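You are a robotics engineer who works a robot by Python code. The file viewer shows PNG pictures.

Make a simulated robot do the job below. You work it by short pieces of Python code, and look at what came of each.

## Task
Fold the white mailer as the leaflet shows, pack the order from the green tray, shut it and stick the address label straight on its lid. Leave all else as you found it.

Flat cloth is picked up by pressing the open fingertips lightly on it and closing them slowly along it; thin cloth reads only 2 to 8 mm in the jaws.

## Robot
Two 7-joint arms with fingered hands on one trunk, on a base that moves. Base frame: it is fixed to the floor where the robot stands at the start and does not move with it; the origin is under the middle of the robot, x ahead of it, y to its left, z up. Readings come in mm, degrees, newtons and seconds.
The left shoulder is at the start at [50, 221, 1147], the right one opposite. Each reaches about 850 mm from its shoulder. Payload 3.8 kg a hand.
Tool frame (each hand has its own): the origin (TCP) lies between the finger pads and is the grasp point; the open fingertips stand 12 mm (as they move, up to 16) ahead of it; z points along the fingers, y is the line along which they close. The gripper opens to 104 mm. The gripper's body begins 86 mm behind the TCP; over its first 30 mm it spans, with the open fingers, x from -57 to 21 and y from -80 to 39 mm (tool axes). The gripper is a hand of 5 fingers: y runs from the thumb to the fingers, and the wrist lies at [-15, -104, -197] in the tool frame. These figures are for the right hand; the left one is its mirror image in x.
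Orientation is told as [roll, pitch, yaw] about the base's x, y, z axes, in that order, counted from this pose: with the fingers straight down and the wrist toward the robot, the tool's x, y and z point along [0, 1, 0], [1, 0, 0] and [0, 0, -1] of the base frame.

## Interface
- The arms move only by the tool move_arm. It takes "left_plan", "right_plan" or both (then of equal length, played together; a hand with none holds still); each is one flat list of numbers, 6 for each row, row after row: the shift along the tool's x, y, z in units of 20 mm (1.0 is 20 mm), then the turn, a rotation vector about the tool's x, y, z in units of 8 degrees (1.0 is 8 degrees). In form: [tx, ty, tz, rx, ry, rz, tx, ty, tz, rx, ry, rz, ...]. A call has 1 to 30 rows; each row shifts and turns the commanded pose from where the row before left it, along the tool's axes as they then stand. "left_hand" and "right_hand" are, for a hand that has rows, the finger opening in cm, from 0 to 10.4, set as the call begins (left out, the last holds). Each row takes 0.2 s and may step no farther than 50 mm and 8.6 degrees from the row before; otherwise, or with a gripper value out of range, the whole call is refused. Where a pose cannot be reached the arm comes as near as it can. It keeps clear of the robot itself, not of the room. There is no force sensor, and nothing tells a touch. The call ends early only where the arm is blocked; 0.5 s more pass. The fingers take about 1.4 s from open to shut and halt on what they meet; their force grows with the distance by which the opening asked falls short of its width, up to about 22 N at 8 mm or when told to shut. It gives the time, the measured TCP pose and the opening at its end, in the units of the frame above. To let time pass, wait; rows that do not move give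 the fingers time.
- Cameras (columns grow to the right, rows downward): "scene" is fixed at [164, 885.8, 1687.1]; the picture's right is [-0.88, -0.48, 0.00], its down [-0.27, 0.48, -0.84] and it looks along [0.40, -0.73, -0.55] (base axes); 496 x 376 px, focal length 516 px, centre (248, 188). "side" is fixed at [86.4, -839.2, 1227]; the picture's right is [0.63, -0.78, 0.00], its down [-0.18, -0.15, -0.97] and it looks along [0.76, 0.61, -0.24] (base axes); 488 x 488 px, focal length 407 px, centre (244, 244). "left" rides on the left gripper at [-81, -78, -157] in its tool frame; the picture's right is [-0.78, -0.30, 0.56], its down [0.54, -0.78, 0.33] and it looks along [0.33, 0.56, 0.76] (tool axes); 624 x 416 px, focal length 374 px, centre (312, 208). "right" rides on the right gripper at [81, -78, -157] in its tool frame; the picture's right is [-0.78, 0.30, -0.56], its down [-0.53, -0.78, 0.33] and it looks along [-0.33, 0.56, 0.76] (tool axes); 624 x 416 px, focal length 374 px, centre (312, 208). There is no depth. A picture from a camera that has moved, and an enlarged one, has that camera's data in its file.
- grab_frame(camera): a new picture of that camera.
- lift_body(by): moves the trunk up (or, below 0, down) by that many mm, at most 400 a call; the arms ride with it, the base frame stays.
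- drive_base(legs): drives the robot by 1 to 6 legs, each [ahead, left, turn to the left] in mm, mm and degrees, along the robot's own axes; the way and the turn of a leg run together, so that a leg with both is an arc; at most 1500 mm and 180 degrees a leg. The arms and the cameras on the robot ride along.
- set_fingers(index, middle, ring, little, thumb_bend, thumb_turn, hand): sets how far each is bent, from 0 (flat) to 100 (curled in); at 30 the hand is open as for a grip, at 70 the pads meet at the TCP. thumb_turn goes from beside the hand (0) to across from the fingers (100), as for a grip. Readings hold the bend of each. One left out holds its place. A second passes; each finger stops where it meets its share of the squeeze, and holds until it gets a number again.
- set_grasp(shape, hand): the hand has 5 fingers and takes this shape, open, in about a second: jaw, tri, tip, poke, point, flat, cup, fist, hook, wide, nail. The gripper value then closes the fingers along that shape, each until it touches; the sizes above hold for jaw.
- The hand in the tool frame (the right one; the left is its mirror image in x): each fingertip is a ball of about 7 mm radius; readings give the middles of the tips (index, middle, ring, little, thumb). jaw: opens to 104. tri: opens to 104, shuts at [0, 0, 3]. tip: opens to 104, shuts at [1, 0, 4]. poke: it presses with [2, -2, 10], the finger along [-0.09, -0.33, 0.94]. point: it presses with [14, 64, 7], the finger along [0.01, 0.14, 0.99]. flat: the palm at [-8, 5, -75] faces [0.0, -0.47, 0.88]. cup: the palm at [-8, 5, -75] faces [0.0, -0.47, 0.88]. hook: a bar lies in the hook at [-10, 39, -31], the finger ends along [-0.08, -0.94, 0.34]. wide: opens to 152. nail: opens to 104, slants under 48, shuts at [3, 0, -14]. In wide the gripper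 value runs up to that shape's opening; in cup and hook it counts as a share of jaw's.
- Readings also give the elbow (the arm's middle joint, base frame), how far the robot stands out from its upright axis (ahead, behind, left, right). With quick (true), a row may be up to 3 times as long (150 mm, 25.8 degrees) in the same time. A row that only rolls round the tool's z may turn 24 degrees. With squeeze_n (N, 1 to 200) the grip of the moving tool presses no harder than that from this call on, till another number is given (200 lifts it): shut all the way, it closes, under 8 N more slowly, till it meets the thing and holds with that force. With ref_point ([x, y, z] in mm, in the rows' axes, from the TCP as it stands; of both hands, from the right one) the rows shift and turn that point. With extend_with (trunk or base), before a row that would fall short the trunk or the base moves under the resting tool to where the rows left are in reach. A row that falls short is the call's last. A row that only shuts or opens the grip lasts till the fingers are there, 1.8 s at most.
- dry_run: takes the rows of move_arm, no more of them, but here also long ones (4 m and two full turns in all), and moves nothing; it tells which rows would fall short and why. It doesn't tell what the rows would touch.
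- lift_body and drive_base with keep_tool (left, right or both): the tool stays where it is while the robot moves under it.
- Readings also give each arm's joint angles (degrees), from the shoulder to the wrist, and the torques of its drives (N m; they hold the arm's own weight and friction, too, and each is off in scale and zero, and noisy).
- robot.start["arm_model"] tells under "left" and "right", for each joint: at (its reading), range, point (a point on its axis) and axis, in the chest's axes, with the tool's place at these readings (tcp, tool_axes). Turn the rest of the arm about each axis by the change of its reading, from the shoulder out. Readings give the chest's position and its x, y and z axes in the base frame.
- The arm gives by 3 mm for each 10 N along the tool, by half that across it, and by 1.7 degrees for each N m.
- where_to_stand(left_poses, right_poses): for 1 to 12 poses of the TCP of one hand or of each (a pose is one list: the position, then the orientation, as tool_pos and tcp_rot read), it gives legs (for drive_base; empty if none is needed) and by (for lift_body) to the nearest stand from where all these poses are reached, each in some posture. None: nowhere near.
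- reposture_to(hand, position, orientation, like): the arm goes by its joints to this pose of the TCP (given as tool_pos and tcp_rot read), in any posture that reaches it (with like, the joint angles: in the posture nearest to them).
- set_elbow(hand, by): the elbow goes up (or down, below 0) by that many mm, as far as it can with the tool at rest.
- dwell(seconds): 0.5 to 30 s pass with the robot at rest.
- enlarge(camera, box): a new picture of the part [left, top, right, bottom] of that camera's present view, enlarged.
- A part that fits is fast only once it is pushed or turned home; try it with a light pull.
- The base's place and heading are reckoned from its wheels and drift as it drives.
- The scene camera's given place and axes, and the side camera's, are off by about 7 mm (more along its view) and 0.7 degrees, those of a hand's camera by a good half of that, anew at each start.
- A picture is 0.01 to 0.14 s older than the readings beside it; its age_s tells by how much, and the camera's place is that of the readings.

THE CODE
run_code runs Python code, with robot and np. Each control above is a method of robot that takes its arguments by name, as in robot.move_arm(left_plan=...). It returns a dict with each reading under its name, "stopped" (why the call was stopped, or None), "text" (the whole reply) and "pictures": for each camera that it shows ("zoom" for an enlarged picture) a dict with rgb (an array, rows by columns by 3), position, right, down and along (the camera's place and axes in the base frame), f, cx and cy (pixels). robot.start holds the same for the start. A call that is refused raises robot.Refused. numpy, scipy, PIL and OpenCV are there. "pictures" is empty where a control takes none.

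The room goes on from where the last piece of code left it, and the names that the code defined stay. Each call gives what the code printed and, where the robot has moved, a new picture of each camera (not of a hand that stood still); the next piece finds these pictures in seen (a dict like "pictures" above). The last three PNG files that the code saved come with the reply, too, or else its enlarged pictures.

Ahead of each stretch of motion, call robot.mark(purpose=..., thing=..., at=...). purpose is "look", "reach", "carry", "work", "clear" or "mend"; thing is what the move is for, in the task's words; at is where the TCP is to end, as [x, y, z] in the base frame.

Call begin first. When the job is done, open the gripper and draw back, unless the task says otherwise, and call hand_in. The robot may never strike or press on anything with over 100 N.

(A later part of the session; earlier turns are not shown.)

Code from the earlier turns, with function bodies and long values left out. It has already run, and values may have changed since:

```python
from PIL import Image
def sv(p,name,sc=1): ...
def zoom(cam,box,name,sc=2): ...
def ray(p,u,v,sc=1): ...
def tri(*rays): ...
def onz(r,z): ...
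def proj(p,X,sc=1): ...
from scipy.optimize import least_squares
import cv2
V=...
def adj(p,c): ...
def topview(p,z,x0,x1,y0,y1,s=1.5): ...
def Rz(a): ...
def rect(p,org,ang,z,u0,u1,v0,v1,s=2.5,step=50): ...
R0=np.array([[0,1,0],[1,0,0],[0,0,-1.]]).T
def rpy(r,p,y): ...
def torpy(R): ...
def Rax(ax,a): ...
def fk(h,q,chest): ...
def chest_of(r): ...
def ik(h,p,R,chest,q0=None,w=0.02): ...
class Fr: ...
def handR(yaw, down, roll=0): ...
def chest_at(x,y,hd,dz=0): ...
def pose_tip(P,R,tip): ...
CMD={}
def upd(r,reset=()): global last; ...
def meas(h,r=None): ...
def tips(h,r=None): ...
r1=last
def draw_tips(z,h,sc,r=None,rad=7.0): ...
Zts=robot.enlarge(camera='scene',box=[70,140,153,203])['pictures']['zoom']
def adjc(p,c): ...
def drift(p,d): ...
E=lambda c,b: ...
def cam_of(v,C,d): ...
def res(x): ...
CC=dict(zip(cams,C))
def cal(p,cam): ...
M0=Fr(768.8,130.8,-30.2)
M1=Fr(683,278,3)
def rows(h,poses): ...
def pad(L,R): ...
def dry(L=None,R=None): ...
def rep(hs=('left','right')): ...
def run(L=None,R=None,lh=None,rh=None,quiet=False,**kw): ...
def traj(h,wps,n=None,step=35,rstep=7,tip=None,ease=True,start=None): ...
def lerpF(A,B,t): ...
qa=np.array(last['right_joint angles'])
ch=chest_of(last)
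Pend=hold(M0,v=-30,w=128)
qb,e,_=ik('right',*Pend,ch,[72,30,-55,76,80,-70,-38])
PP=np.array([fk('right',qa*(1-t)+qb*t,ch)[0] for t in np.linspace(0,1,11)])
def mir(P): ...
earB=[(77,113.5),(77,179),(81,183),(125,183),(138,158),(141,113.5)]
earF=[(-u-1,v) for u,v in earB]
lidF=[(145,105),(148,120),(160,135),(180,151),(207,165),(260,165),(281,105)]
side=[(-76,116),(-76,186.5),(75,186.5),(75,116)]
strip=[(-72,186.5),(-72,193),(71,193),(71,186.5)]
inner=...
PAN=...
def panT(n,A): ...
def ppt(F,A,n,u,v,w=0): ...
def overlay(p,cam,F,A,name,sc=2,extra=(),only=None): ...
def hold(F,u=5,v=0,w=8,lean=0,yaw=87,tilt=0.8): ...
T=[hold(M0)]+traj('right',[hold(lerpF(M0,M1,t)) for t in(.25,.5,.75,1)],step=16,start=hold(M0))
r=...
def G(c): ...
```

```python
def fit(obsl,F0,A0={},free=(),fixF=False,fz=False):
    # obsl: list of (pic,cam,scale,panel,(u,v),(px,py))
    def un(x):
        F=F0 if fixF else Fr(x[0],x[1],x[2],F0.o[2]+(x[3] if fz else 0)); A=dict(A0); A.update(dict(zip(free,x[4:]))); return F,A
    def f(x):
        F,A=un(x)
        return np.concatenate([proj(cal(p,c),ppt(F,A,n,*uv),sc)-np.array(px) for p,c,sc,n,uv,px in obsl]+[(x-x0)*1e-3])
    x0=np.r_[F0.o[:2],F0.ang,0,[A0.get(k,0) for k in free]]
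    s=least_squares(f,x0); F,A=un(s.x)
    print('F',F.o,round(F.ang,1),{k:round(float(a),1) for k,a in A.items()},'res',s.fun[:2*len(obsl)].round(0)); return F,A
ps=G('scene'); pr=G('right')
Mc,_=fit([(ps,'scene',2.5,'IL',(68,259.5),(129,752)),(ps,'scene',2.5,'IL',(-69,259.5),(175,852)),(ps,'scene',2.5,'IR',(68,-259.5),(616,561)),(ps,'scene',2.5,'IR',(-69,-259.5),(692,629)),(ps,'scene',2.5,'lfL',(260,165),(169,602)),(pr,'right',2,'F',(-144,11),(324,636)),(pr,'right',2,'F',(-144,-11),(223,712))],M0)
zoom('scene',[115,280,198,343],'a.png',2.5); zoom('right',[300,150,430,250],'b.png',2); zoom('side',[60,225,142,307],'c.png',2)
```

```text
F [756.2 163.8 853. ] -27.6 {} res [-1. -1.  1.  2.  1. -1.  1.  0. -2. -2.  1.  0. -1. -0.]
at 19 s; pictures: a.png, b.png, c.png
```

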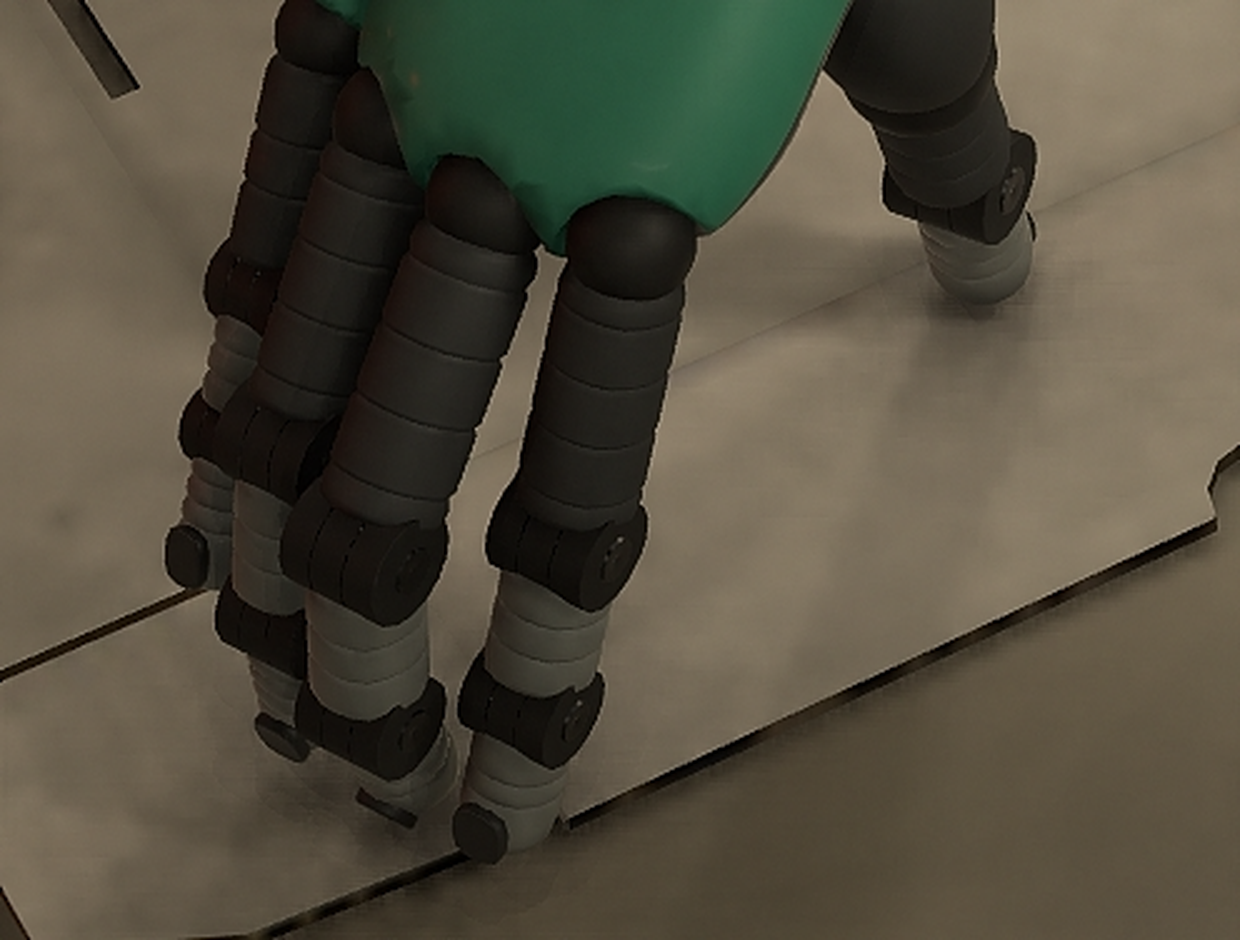

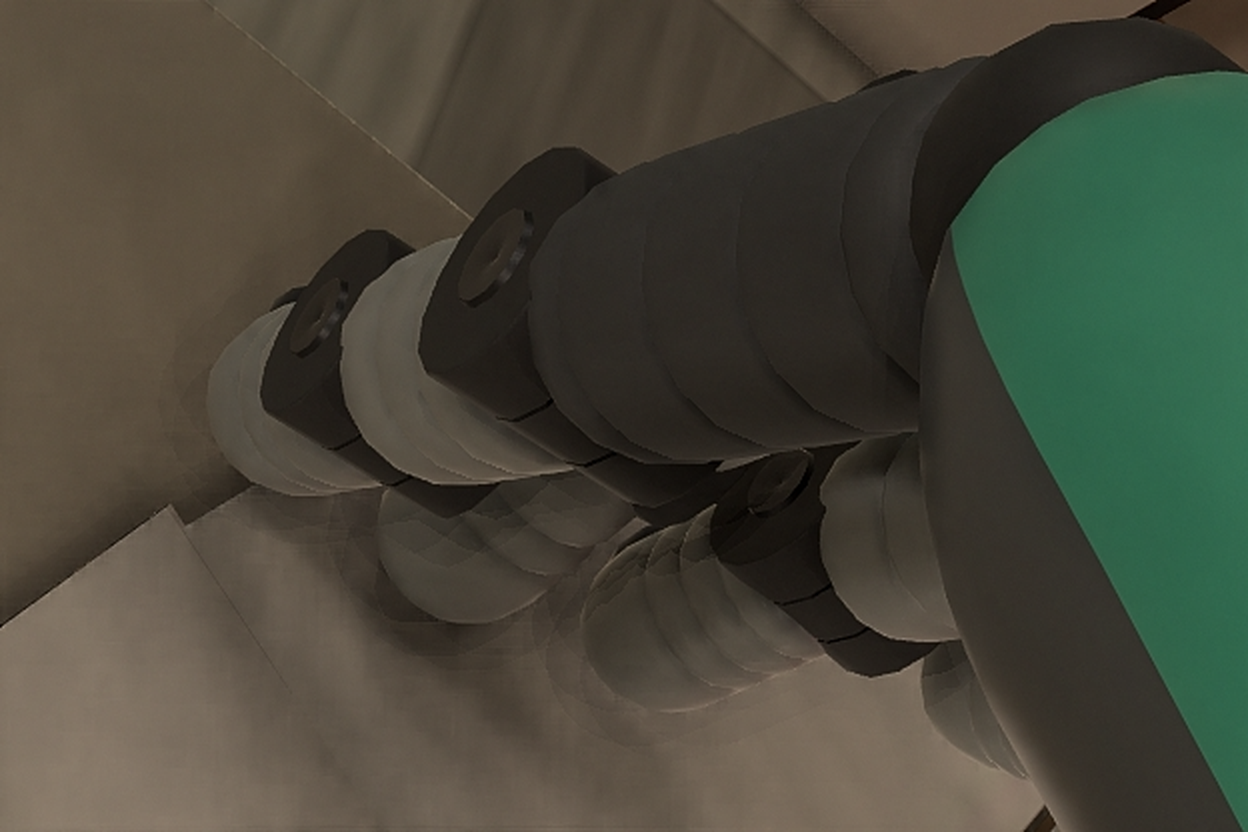

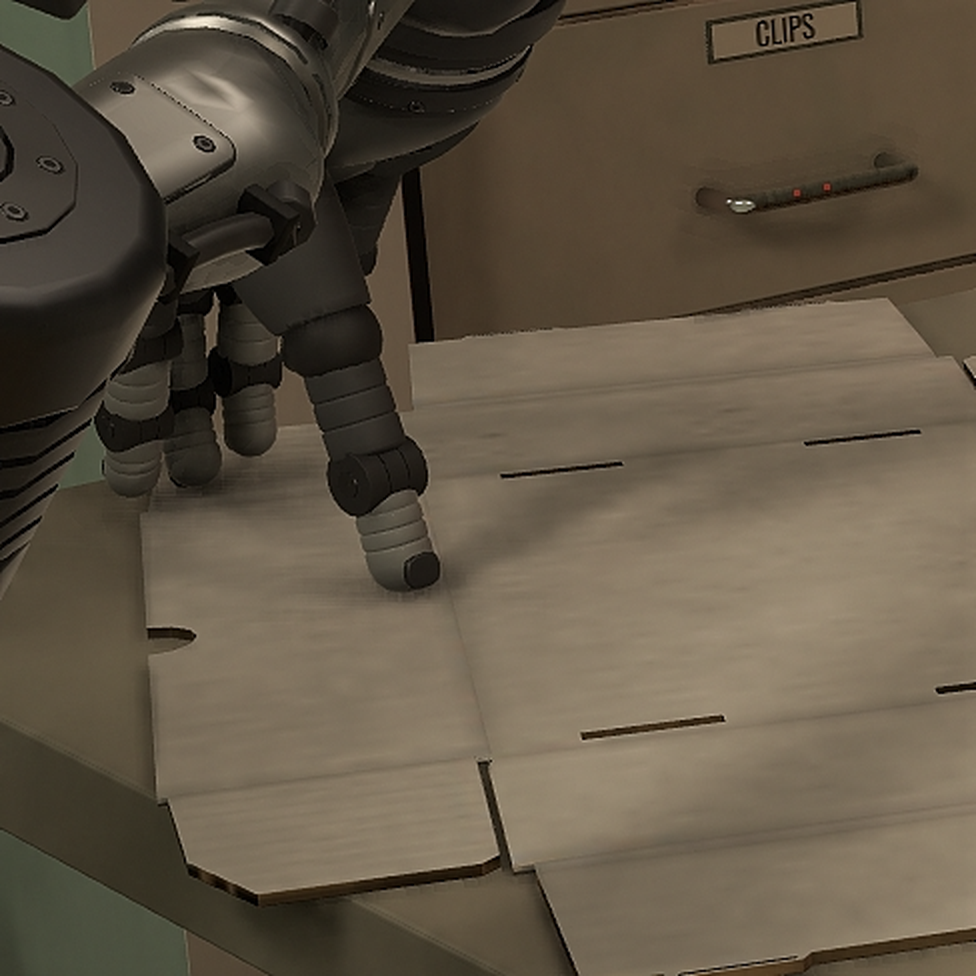

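```python
robot.mark(purpose='mend',thing='white mailer',at=list(Mc.p(5,-20,30)))
p,R=CMD['right']
T=traj('right',[(p+[4,-6,22],R),hold(Mc,v=-20,w=24,tilt=0)],step=35)
r=run(R=T,quiet=True)
r=robot.set_grasp(shape='wide',hand='right'); upd(r); rep(['right']); print(r['right_bend'])
```

```text
right pos [751.  143.  876.6] rpy [-0.1  0.1 59.5] err [-0.4 -0.7 -0.4] [-0.1 -0.   0.1] gap 148.8 
   q [66.4, 34.8, -54.9, 82.4, 81.3, -68.7, -32.6] tq [12.61, 2.97, 12.79, 3.52, 0.45, 0.7, -0.06] elb [414.8, -87.7, 1029.0] 
   tips [[6.6, 81.7, -13.9], [-11.2, 80.9, -11.7], [-28.3, 78.8, -12.6], [-44.8, 73.4, -32.5], [1.1, -82.7, -14.5]]
[15.0, 17.0, 16.0, 6.0, 0.0, 100.0]
at 21 s; pictures: scene, right, side
```

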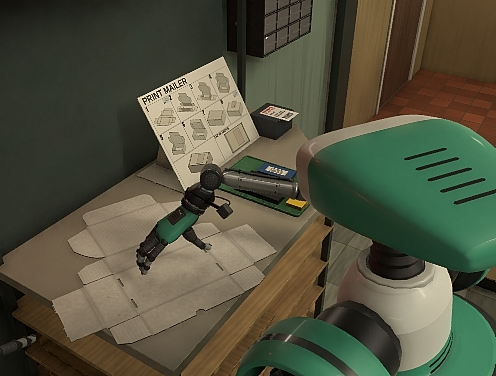

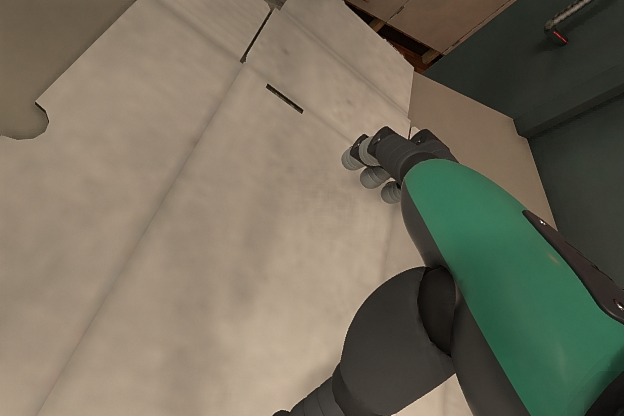

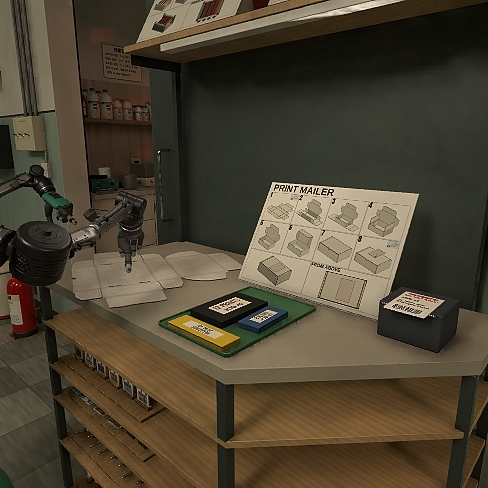

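```python
HW=dict(v=-20,w=-10,tilt=1.0)
robot.mark(purpose='work',thing='white mailer',at=list(hold(M1,**HW)[0]))
T=traj('right',[hold(Mc,v=-20,w=0,tilt=1)],n=2)+[hold(Mc,v=-20,w=-6,tilt=1),hold(Mc,**HW)]
Ma=lerpF(Mc,M1,0.33)
T+=traj('right',[hold(Ma,**HW)],start=T[-1],step=13)
r=run(R=T)
overlay(G('right'),'right',Ma,{},'a.png'); overlay(G('scene'),'scene',Ma,{},'b.png',2.5)
```

```text
t 23.7 chest [204.3, 314.5, 1152.6]
right pos [732.4 179.6 845.3] rpy [-0.3 -1.  69.4] err [ 1.6 -1.3  2.3] [-0.1 -0.3 -0.1] gap 150.9 
   q [63.1, 31.7, -56.0, 82.1, 83.1, -68.3, -41.5] tq [10.35, 1.65, 9.34, 3.38, 0.62, 0.19, -0.02] elb [414.5, -75.1, 1011.0] 
   tips [[5.4, 83.4, -13.9], [-10.8, 84.1, -13.5], [-27.6, 83.9, -16.8], [-46.2, 77.9, -38.0], [0.7, -83.4, -15.0]]
at 24 s; pictures: scene, right, side, a.png, b.png
```

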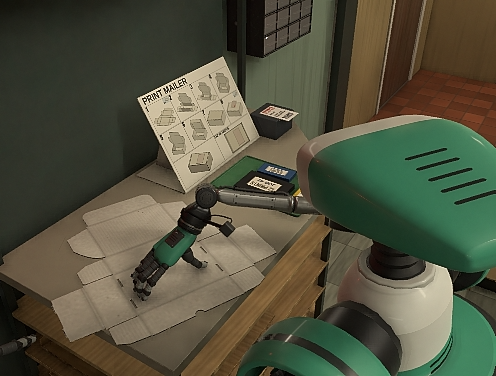

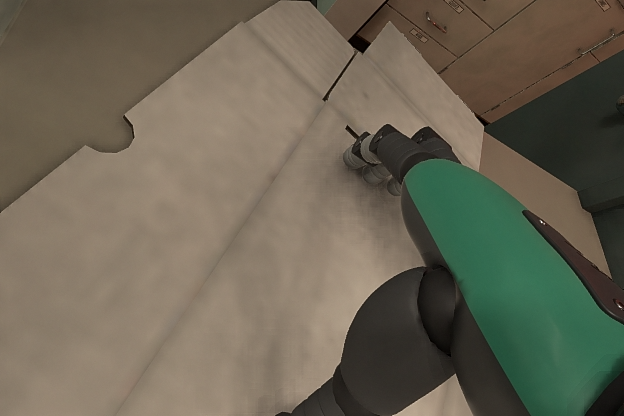

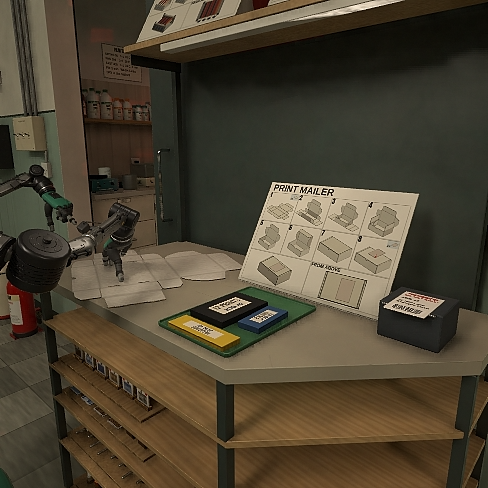

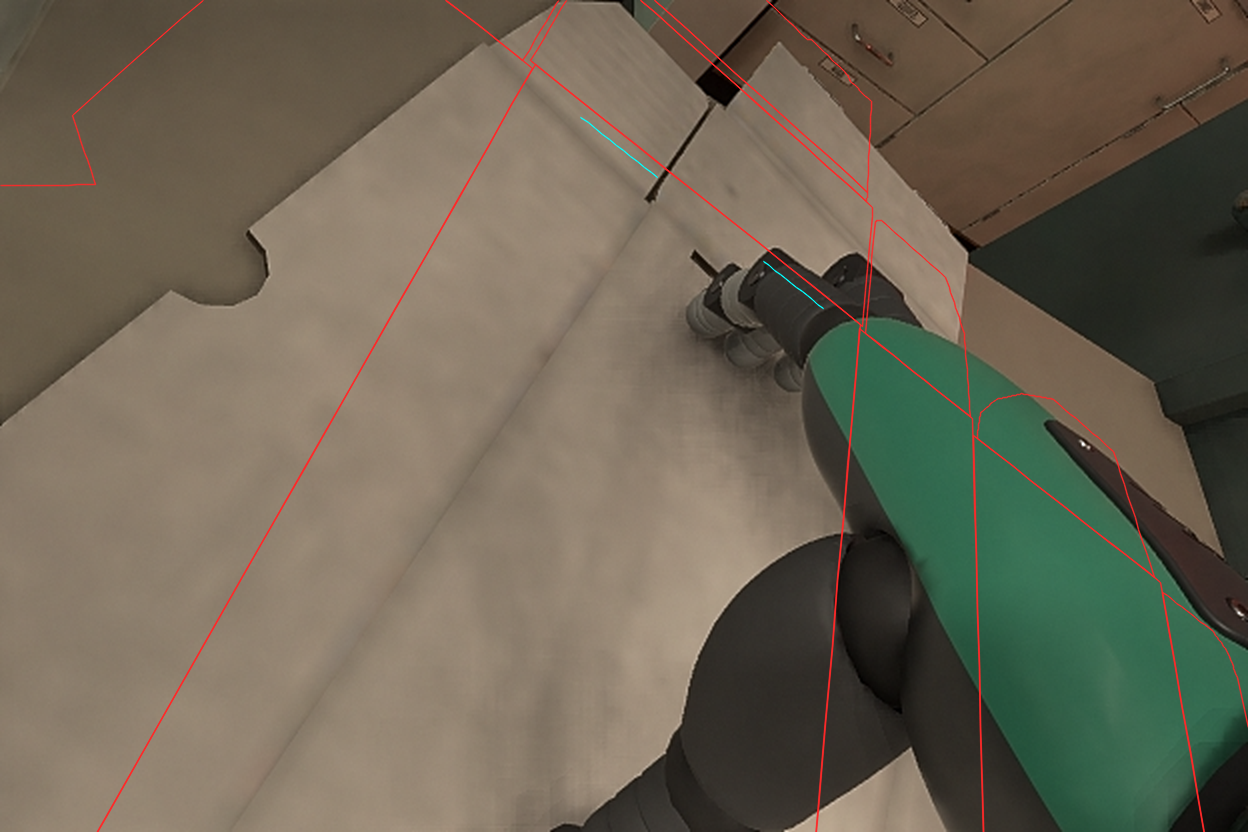

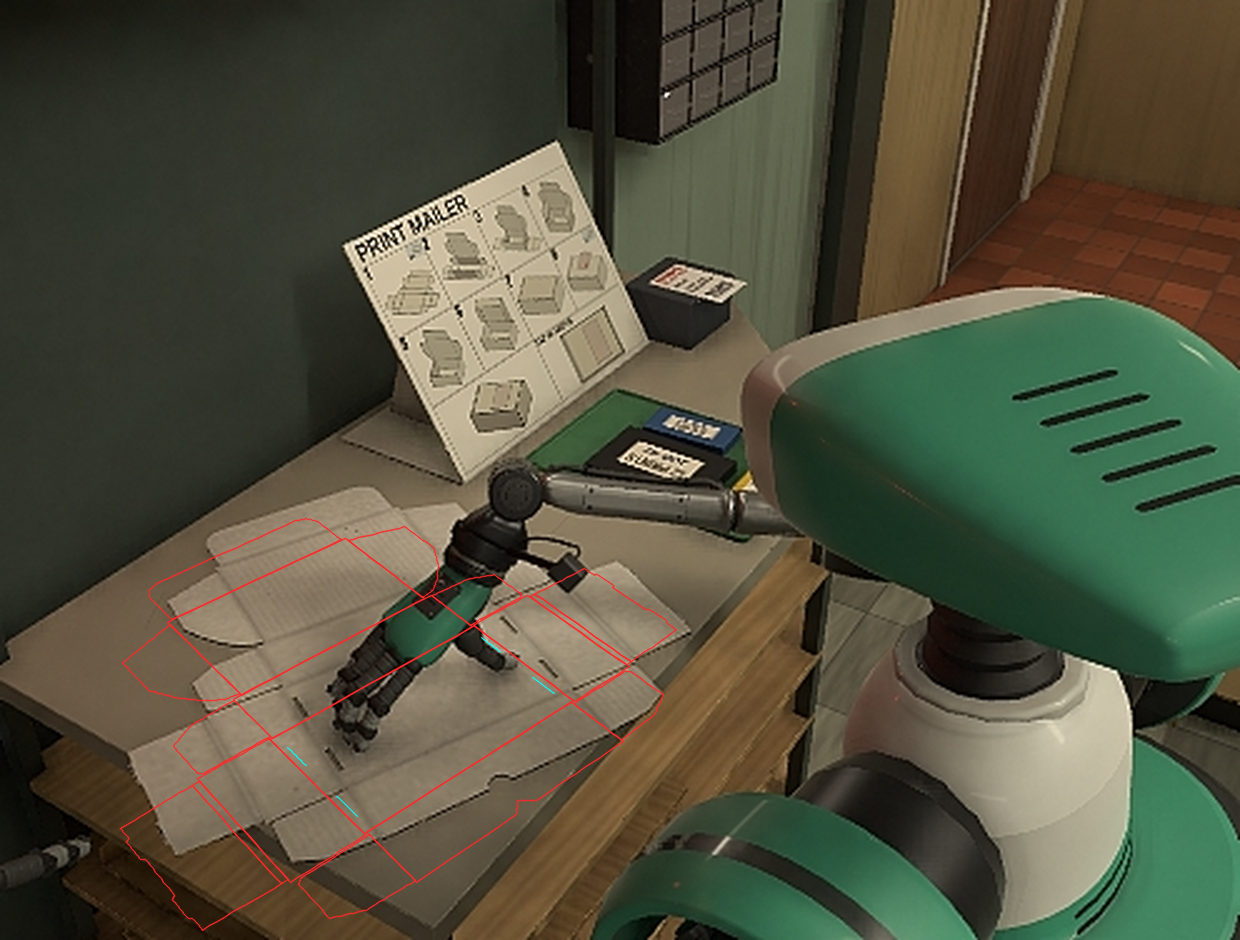

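```python
ps=G('scene'); pr=G('right')
Mc,_=fit([(ps,'scene',2.5,'IL',(68,259.5),(128,753)),(ps,'scene',2.5,'IL',(-69,259.5),(174,854)),(ps,'scene',2.5,'IR',(68,-259.5),(615,562)),(ps,'scene',2.5,'IR',(-69,-259.5),(691,630)),(ps,'scene',2.5,'lfL',(260,165),(168,603)),(pr,'right',2,'F',(-144,11),(248,232)),(pr,'right',2,'F',(-144,-11),(169,292)),(pr,'right',2,'IL',(-69,259.5),(779,42))],Mc)
def jawR(yaw,down,roll=0):
    # tool z heading yaw, 'down' below horizontal, thumb below
    return Rz(yaw)@Rax([0,1,0],down-90)@R0@Rax([0,0,1],roll)
Rg=jawR(-65,15); Pg=Mc.p(-50,236,-1.5)
print(Pg,Rg)
Lp=traj('left',[(Pg-Rg[:,2]*75+[0,0,-12],Rg),(Pg-Rg[:,2]*35+[0,0,-6],Rg),(Pg,Rg)],step=25)
p,R=CMD['right']
Rp=traj('right',[(p+[0,0,22],R),hold(M1,v=-20,w=22,tilt=1)],n=len(Lp))
r=dry(Lp,Rp)
```

```text
F [754.4 165.9 853. ] -27.6 {} res [-1.  0.  2.  3.  3. -1.  3.  1. -1. -1. -0. -1.  1.  1.  1. -2.]
[819.4 398.2 851.5] [[ 0.9  0.1  0.4]
 [ 0.4 -0.2 -0.9]
 [ 0.   1.  -0.3]]
15 rows: every row is in reach
left fingertips at the last pose, as now bent (base frame): [[808.0, 396.0, 955.0], [803.0, 455.0, 860.0], [815.0, 467.0, 859.0], [823.0, 476.0, 859.0], [813.0, 403.0, 817.0]]
right fingertips at the last pose, as now bent (base frame): [[683.0, 341.0, 891.0], [700.0, 342.0, 890.0], [717.0, 342.0, 894.0], [735.0, 336.0, 915.0], [689.0, 174.0, 889.0]]
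at 24 s; pictures: scene, side
```

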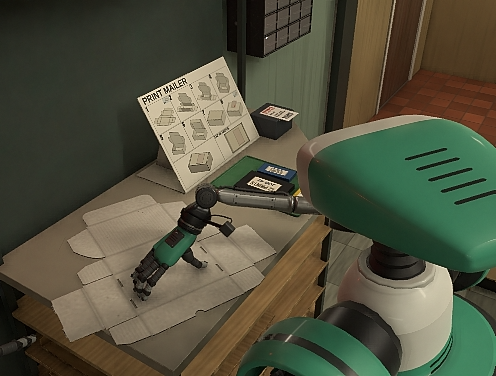

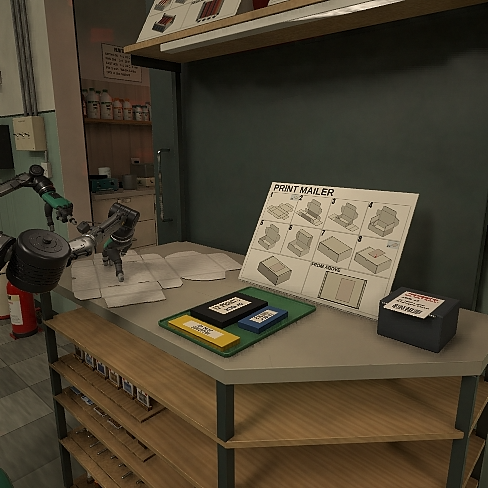

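```python
robot.mark(purpose='reach',thing='white mailer',at=list(Pg))
r=run(Lp,Rp,lh=5.0); print(r['left_shape'],r['left_bend']); print(Mc.inv(tips('left')))
overlay(G('left'),'left',Mc,{},'a.png')
```

```text
t 27.3 chest [204.7, 314.6, 1153.1]
left pos [819.2 399.4 851.5] rpy [ -0.2 -75.  -64.8] err [-0.2  1.2  0. ] [-0.  0.  0.] gap 48.7 
   q [33.7, 6.6, 17.5, 51.8, 113.1, -80.7, -106.9] tq [13.67, 0.16, -0.06, 6.54, 0.8, -0.56, -0.14] elb [429.8, 550.4, 898.1] 
   tips [[-6.0, 31.9, 4.4], [10.9, 31.9, 3.8], [28.0, 32.6, 0.8], [41.7, 34.3, -11.6], [-0.3, -32.8, 2.8]]
right pos [691.  258.4 874.7] rpy [ 0.  -1.3 89.7] err [ 2.   0.1 -0.3] [ 0.3 -0.1 -0.3] gap 151.6 
   q [66.9, 24.1, -58.9, 83.6, 88.3, -76.7, -49.9] tq [12.38, 1.7, 12.45, 3.56, 0.64, 0.56, -0.04] elb [440.3, -37.8, 1017.1] 
   tips [[5.4, 83.4, -13.9], [-10.1, 82.9, -12.9], [-27.6, 83.9, -16.8], [-46.2, 77.9, -38.0], [0.7, -83.4, -15.0]]
jaw [50.0, 51.0, 51.0, 50.0, 51.0, 100.0]
[[-44.4 224.6  28.2]
 [-34.6 238.4  28.3]
 [-26.4 253.6  29.8]
 [-27.2 271.5  34.6]
 [-55.5 240.2 -33.9]]
at 27 s; pictures: scene, right, left, side, a.png
```

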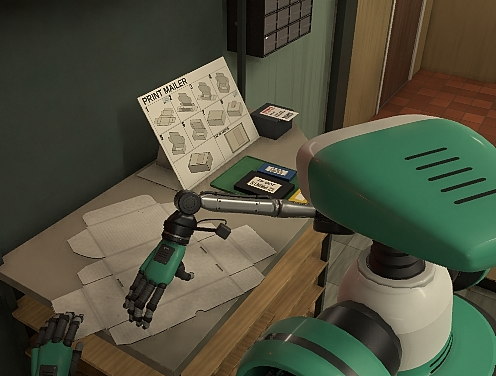

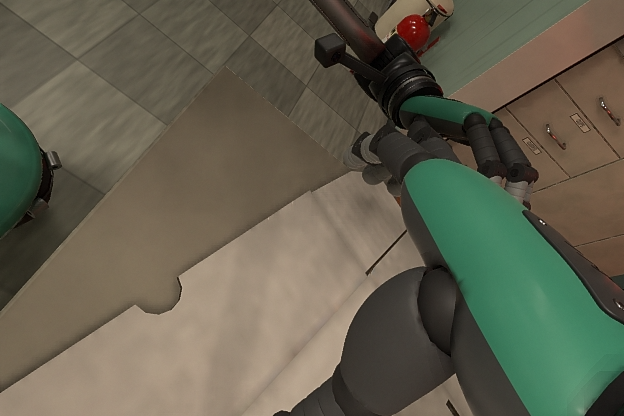

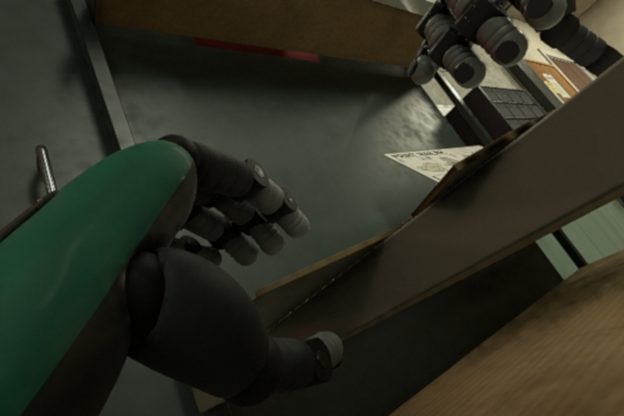

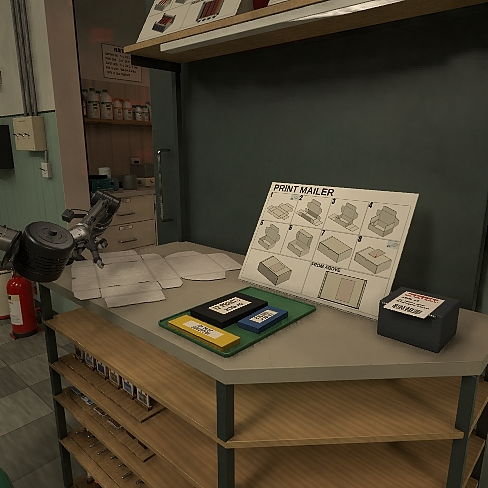

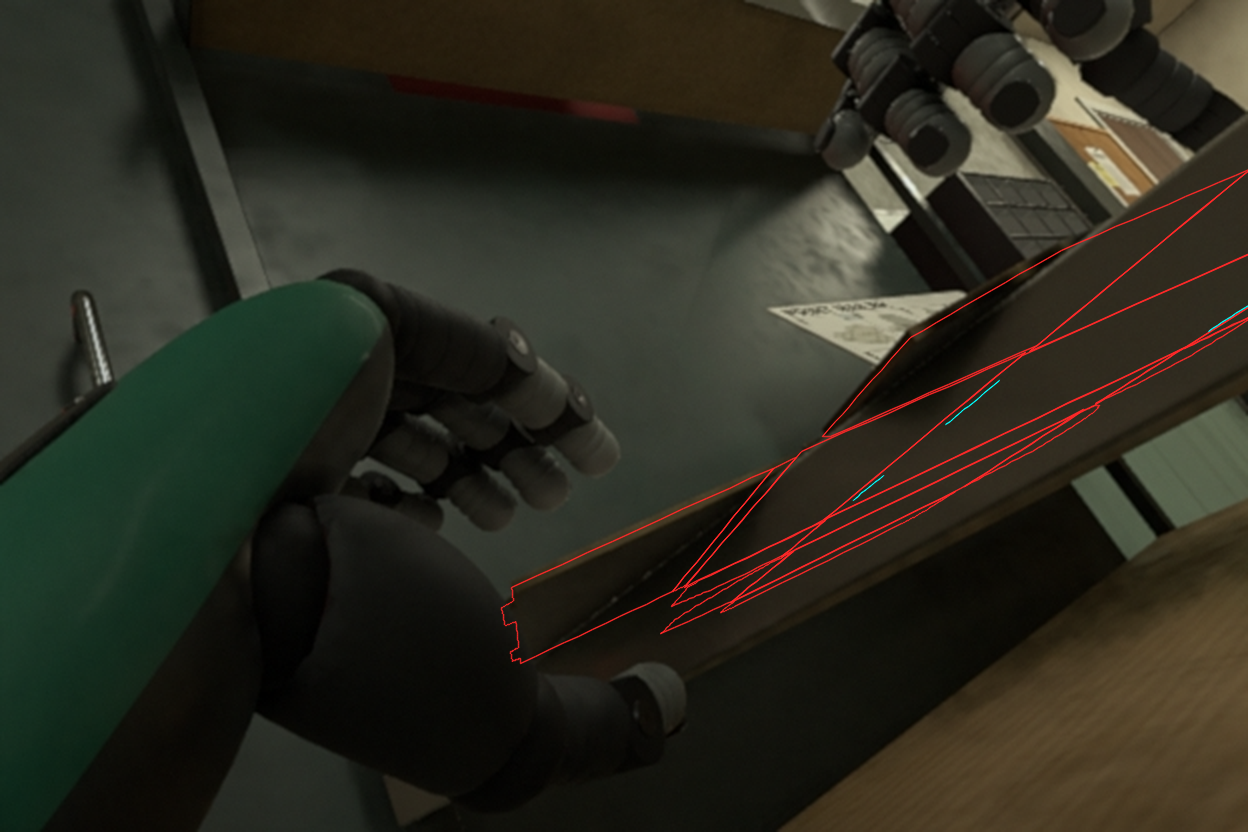

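```python
def carry(Fa,Fb,pose): 
    p,R=pose; return Fb.p(Fa.inv(p)),Fb.R@Fa.R.T@R
g0=CMD['left']
W=[carry(Mc,lerpF(Mc,M1,t),g0) for t in(.25,.5,.75,1)]
T=traj('left',W,step=18); r=dry(L=T)
robot.mark(purpose='work',thing='white mailer',at=list(T[-1][0]))
r=run(L=[g0],lh=0,squeeze_n=12)
r=run(L=T[:7]); overlay(G('scene'),'scene',lerpF(Mc,M1,.5),{},'b.png',2.5)
```

```text
14 rows: every row is in reach
left fingertips at the last pose, as now bent (base frame): [[627.0, 500.0, 882.0], [636.0, 514.0, 882.0], [643.0, 530.0, 884.0], [642.0, 548.0, 889.0], [615.0, 515.0, 820.0]]
t 29.4 chest [204.7, 315.1, 1152.4]
left pos [818.  399.2 850.9] rpy [  0.6 -75.  -65.2] err [-1.4  1.  -0.6] [ 0.1 -0.1  0.4] gap 0.0 
   q [33.7, 6.6, 17.5, 51.9, 113.1, -80.8, -107.0] tq [12.57, 0.23, -0.34, 5.16, 0.31, -0.55, -0.08] elb [429.0, 548.9, 898.6] 
   tips [[-5.6, 6.1, 3.6], [10.7, 5.5, 3.9], [27.7, 4.4, 0.5], [43.3, 2.9, -11.4], [0.7, -9.9, 3.0]]
t 31.4 chest [204.9, 315.3, 1152.2]
left pos [723.1 461.9 852.1] rpy [ -0.3 -75.  -50. ] err [-0.6  0.8  0.6] [-0.   0.1 -0. ] gap 0.0 
   q [0.3, 11.6, 14.9, 89.3, 131.6, -61.8, -109.1] tq [6.26, 2.09, 1.56, 6.37, 0.75, -0.66, -0.05] elb [274.3, 595.2, 860.3] 
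   tips [[-5.6, 6.1, 3.6], [12.1, 6.3, 4.2], [27.2, 4.3, 0.1], [42.2, 1.7, -12.3], [-1.1, -8.5, 3.2]]
at 31 s; pictures: scene, left, side, b.png
```

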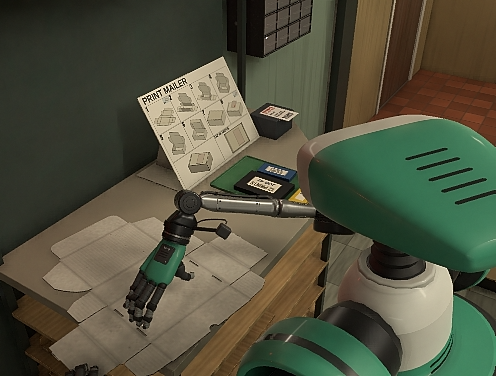

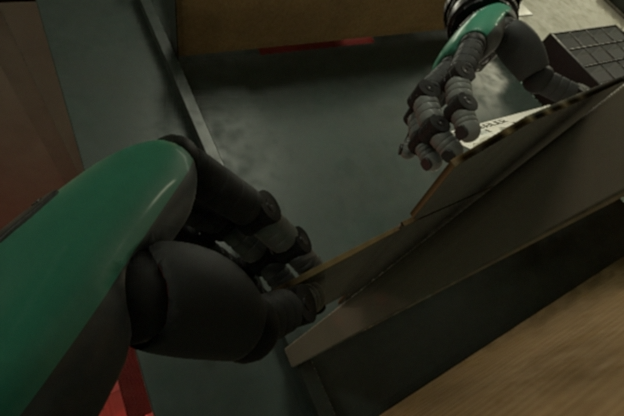

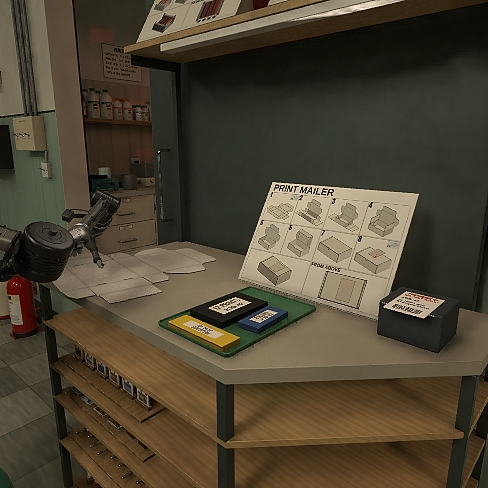

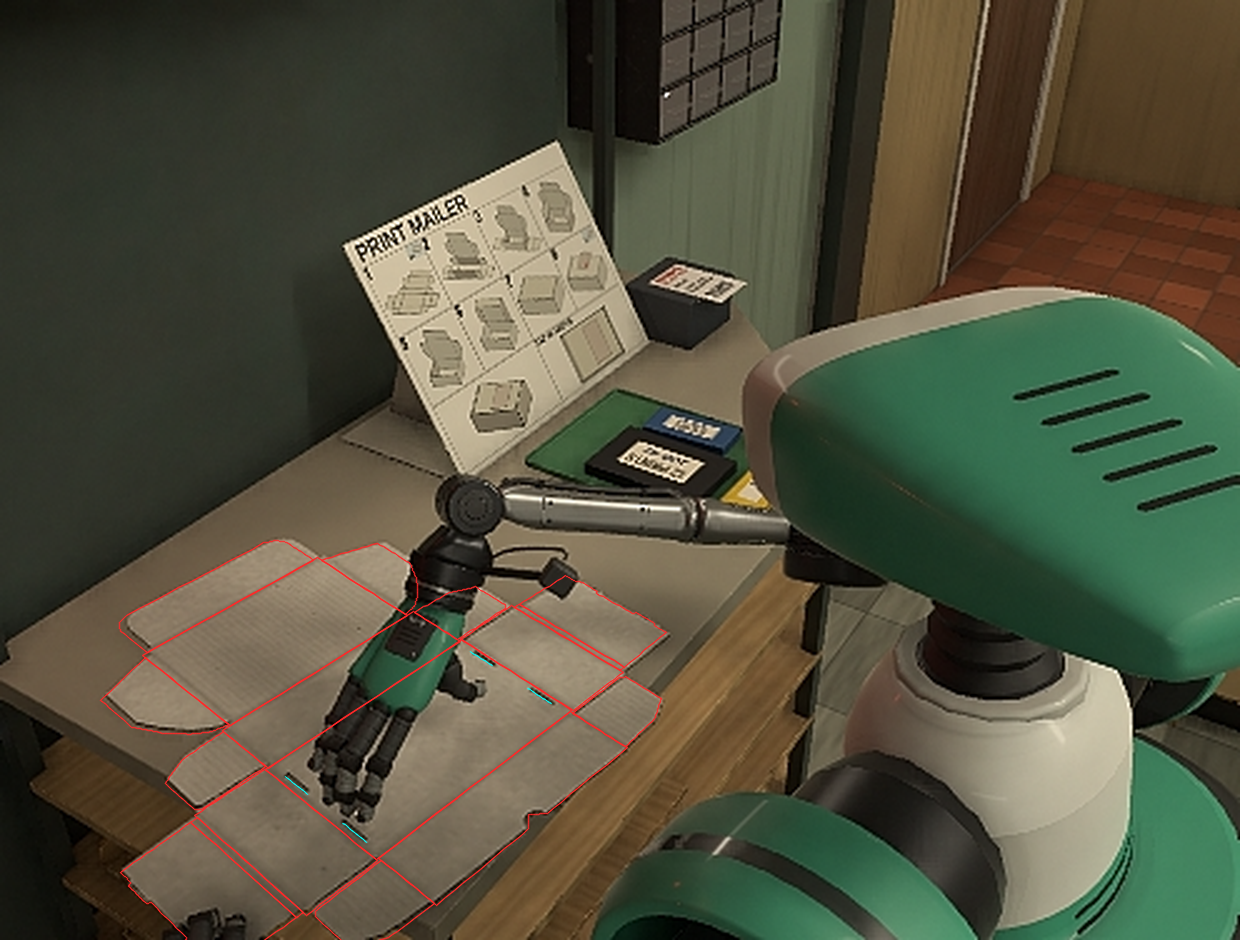

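```python
r=run(L=T[7:]); overlay(G('scene'),'scene',M1,{},'b.png',2.5); overlay(G('right'),'right',M1,{},'a.png',2)
```

```text
t 33.3 chest [205.0, 315.4, 1152.1]
left pos [618.6 511.2 850.9] rpy [  0.2 -75.2 -34.6] err [-2.1  0.1 -0.6] [-0.1 -0.2  0. ] gap 0.0 
   q [-23.6, -2.4, 25.8, 110.2, 134.3, -59.6, -116.5] tq [0.38, 0.09, 0.87, 6.35, 0.58, -0.6, -0.11] elb [145.5, 550.3, 883.4] 
   tips [[-5.6, 6.1, 3.6], [10.9, 5.5, 3.9], [27.2, 4.3, 0.1], [42.2, 1.7, -12.3], [-1.1, -8.5, 3.2]]
at 33 s; pictures: scene, left, side, b.png, a.png
```

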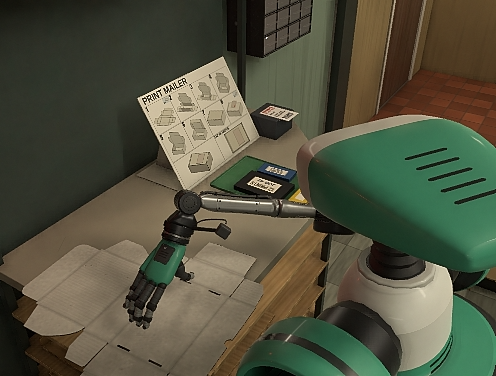

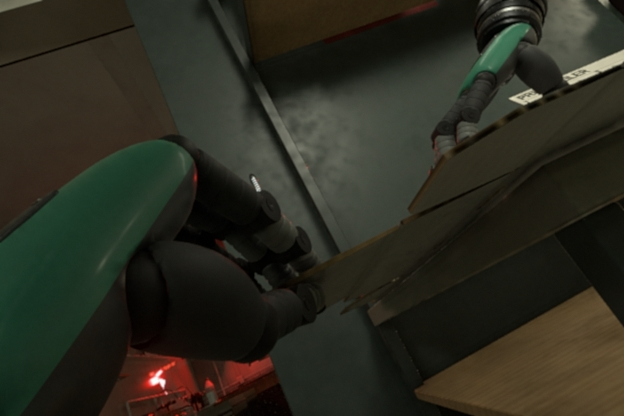

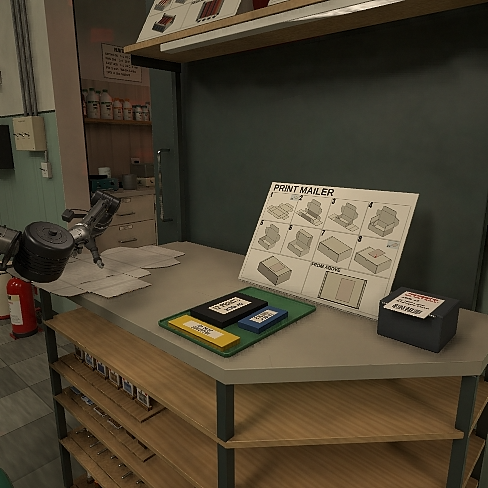

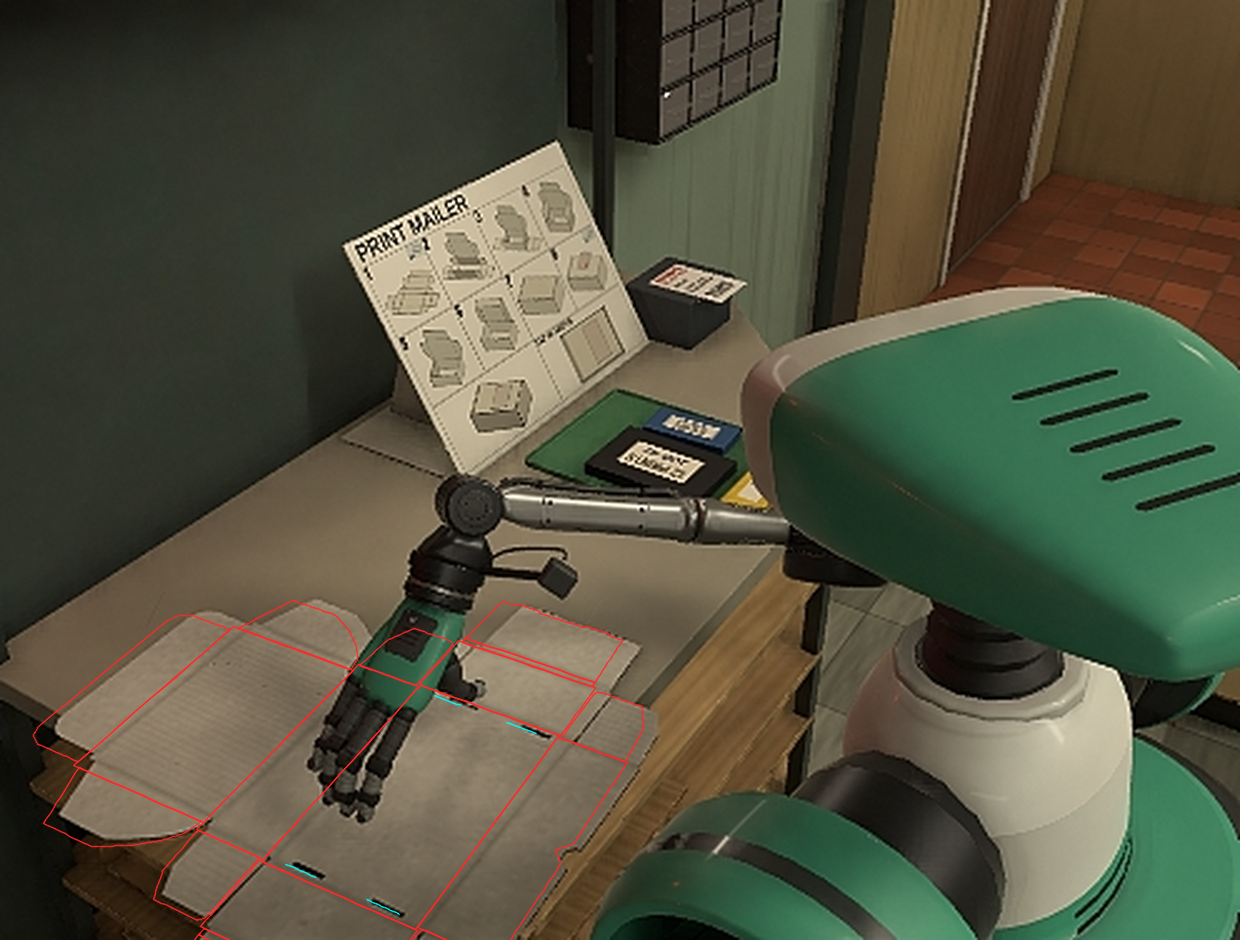

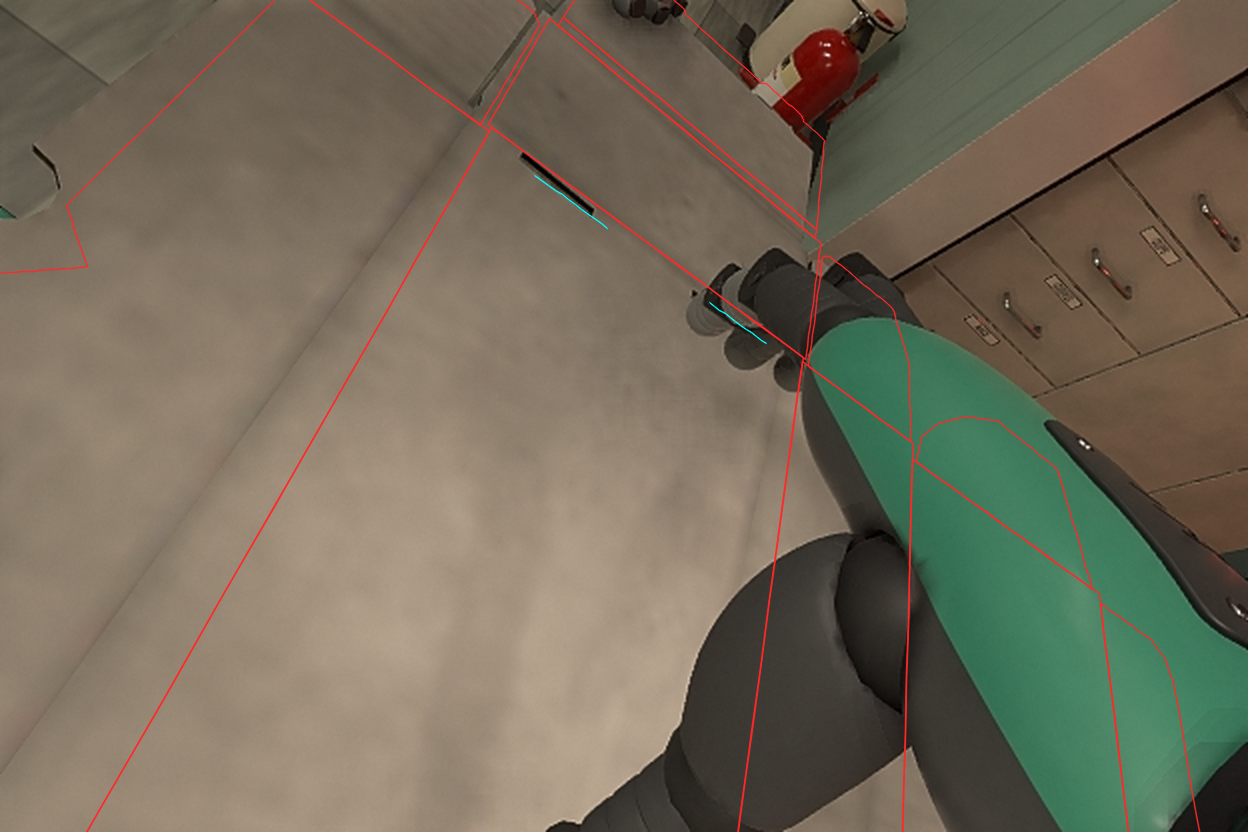

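```python
ps=G('scene'); pr=G('right')
Mc,_=fit([(ps,'scene',2.5,'IR',(68,-259.5),(522,604)),(ps,'scene',2.5,'IR',(-69,-259.5),(640,645)),(ps,'scene',2.5,'lfL',(260,165),(59,815)),(ps,'scene',2.5,'base',(54,109.5),(292,864)),(ps,'scene',2.5,'base',(-55,109.5),(402,914)),(ps,'scene',2.5,'base',(-55,-109.5),(549,736)),(pr,'right',2,'F',(-144,11),(33,147)),(pr,'right',2,'base',(-55,109.5),(522,156)),(pr,'right',2,'base',(-24,109.5),(592,212))],M1)
EL=lambda x:381-0.055*(x-592)
for x in(592,700,800,900): print(Mc.inv([x,EL(x),850]))
print(Mc.inv([592-0.05*150,381-150,850]))
overlay(ps,'scene',Mc,{},'b.png',2.5,extra=[np.array([x,EL(x),850]) for x in(592,700,800,900,1000,1100)])
```

```text
F [670.8 278.4 853. ] 0.3 {} res [ 2.  3.  3.  5. -1.  2.  2.  2.  2.  7.  2.  6.  1.  5. -1.  0.  1.  1.]
[-78.2 103.   -3. ]
[29.8 96.5 -3. ]
[129.7  90.4  -3. ]
[229.7  84.3  -3. ]
[-86.6 -46.9  -3. ]
at 33 s; pictures: b.png
```

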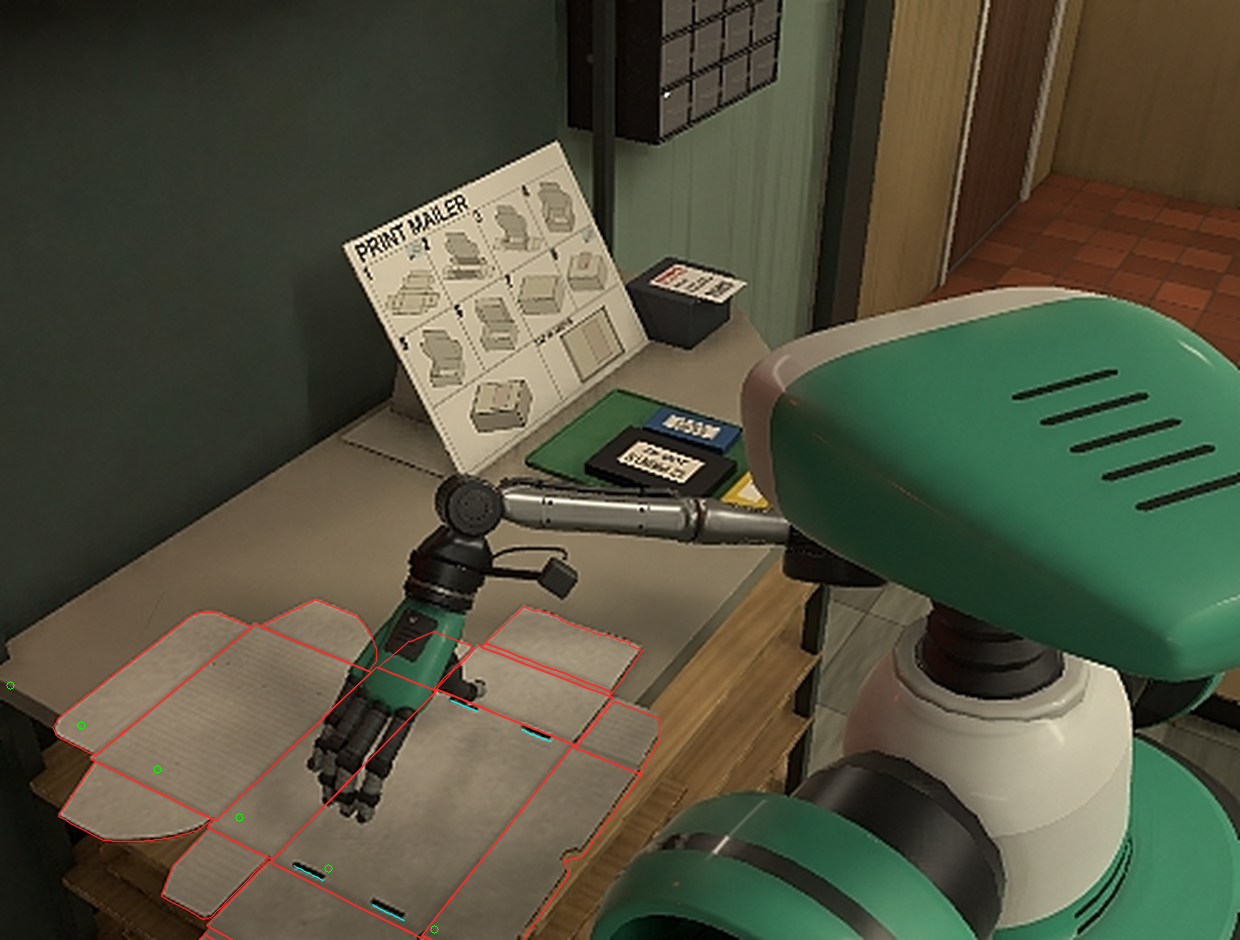

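```python
Fc=adjc(V['Fc'][0],CC['scene']); p0,R0l=meas('left',robot.start)
def ontool(cam,uv,sc,p,R,x):
    o,d=ray(cam,*uv,sc); o=(o-p)@R; d=d@R; return o+d*(x-o[0])/d[0]
for n,uv,x in[('litMCP',(368,395),44),('litPIP',(268,555),44),('litDIP',(228,628),44),('thCMC',(830,370),-5),('thMCP',(865,525),-3),('thIP',(905,722),0),('flange',(930,150),15),('back',(640,150),15)]: print(n,ontool(Fc,uv,2.4,p0,R0l,x))
Zc=cal(Zts,'scene'); p1,R1l=meas('left',r1)
for n,uv,x in[('iPIP',(560,392),-8),('iDIP',(535,492),-7),('mDIP',(435,510),11),('lPIP',(305,472),44),('lMCP',(330,335),44)]: print(n,ontool(Zc,uv,2,p1,R1l,x))
zr=zoom('scene',[110,180,240,335],'a.png',3)
```

```text
litMCP [ 44.   26.4 -79.4]
litPIP [ 44.   44.9 -44.8]
litDIP [ 44.   52.5 -28.8]
thCMC [ -5.  -32.9 -77.3]
thMCP [ -3.  -41.6 -51.8]
thIP [ -0.  -52.2 -18.8]
flange [  15.   -56.7 -130.9]
back [  15.    -6.7 -118.9]
iPIP [ -8.   46.3 -32.8]
iDIP [-7.  56.1 -9.4]
mDIP [ 11.   60.1 -13.1]
lPIP [ 44.   47.  -42.1]
lMCP [ 44.   33.7 -73.2]
at 33 s; pictures: a.png
```

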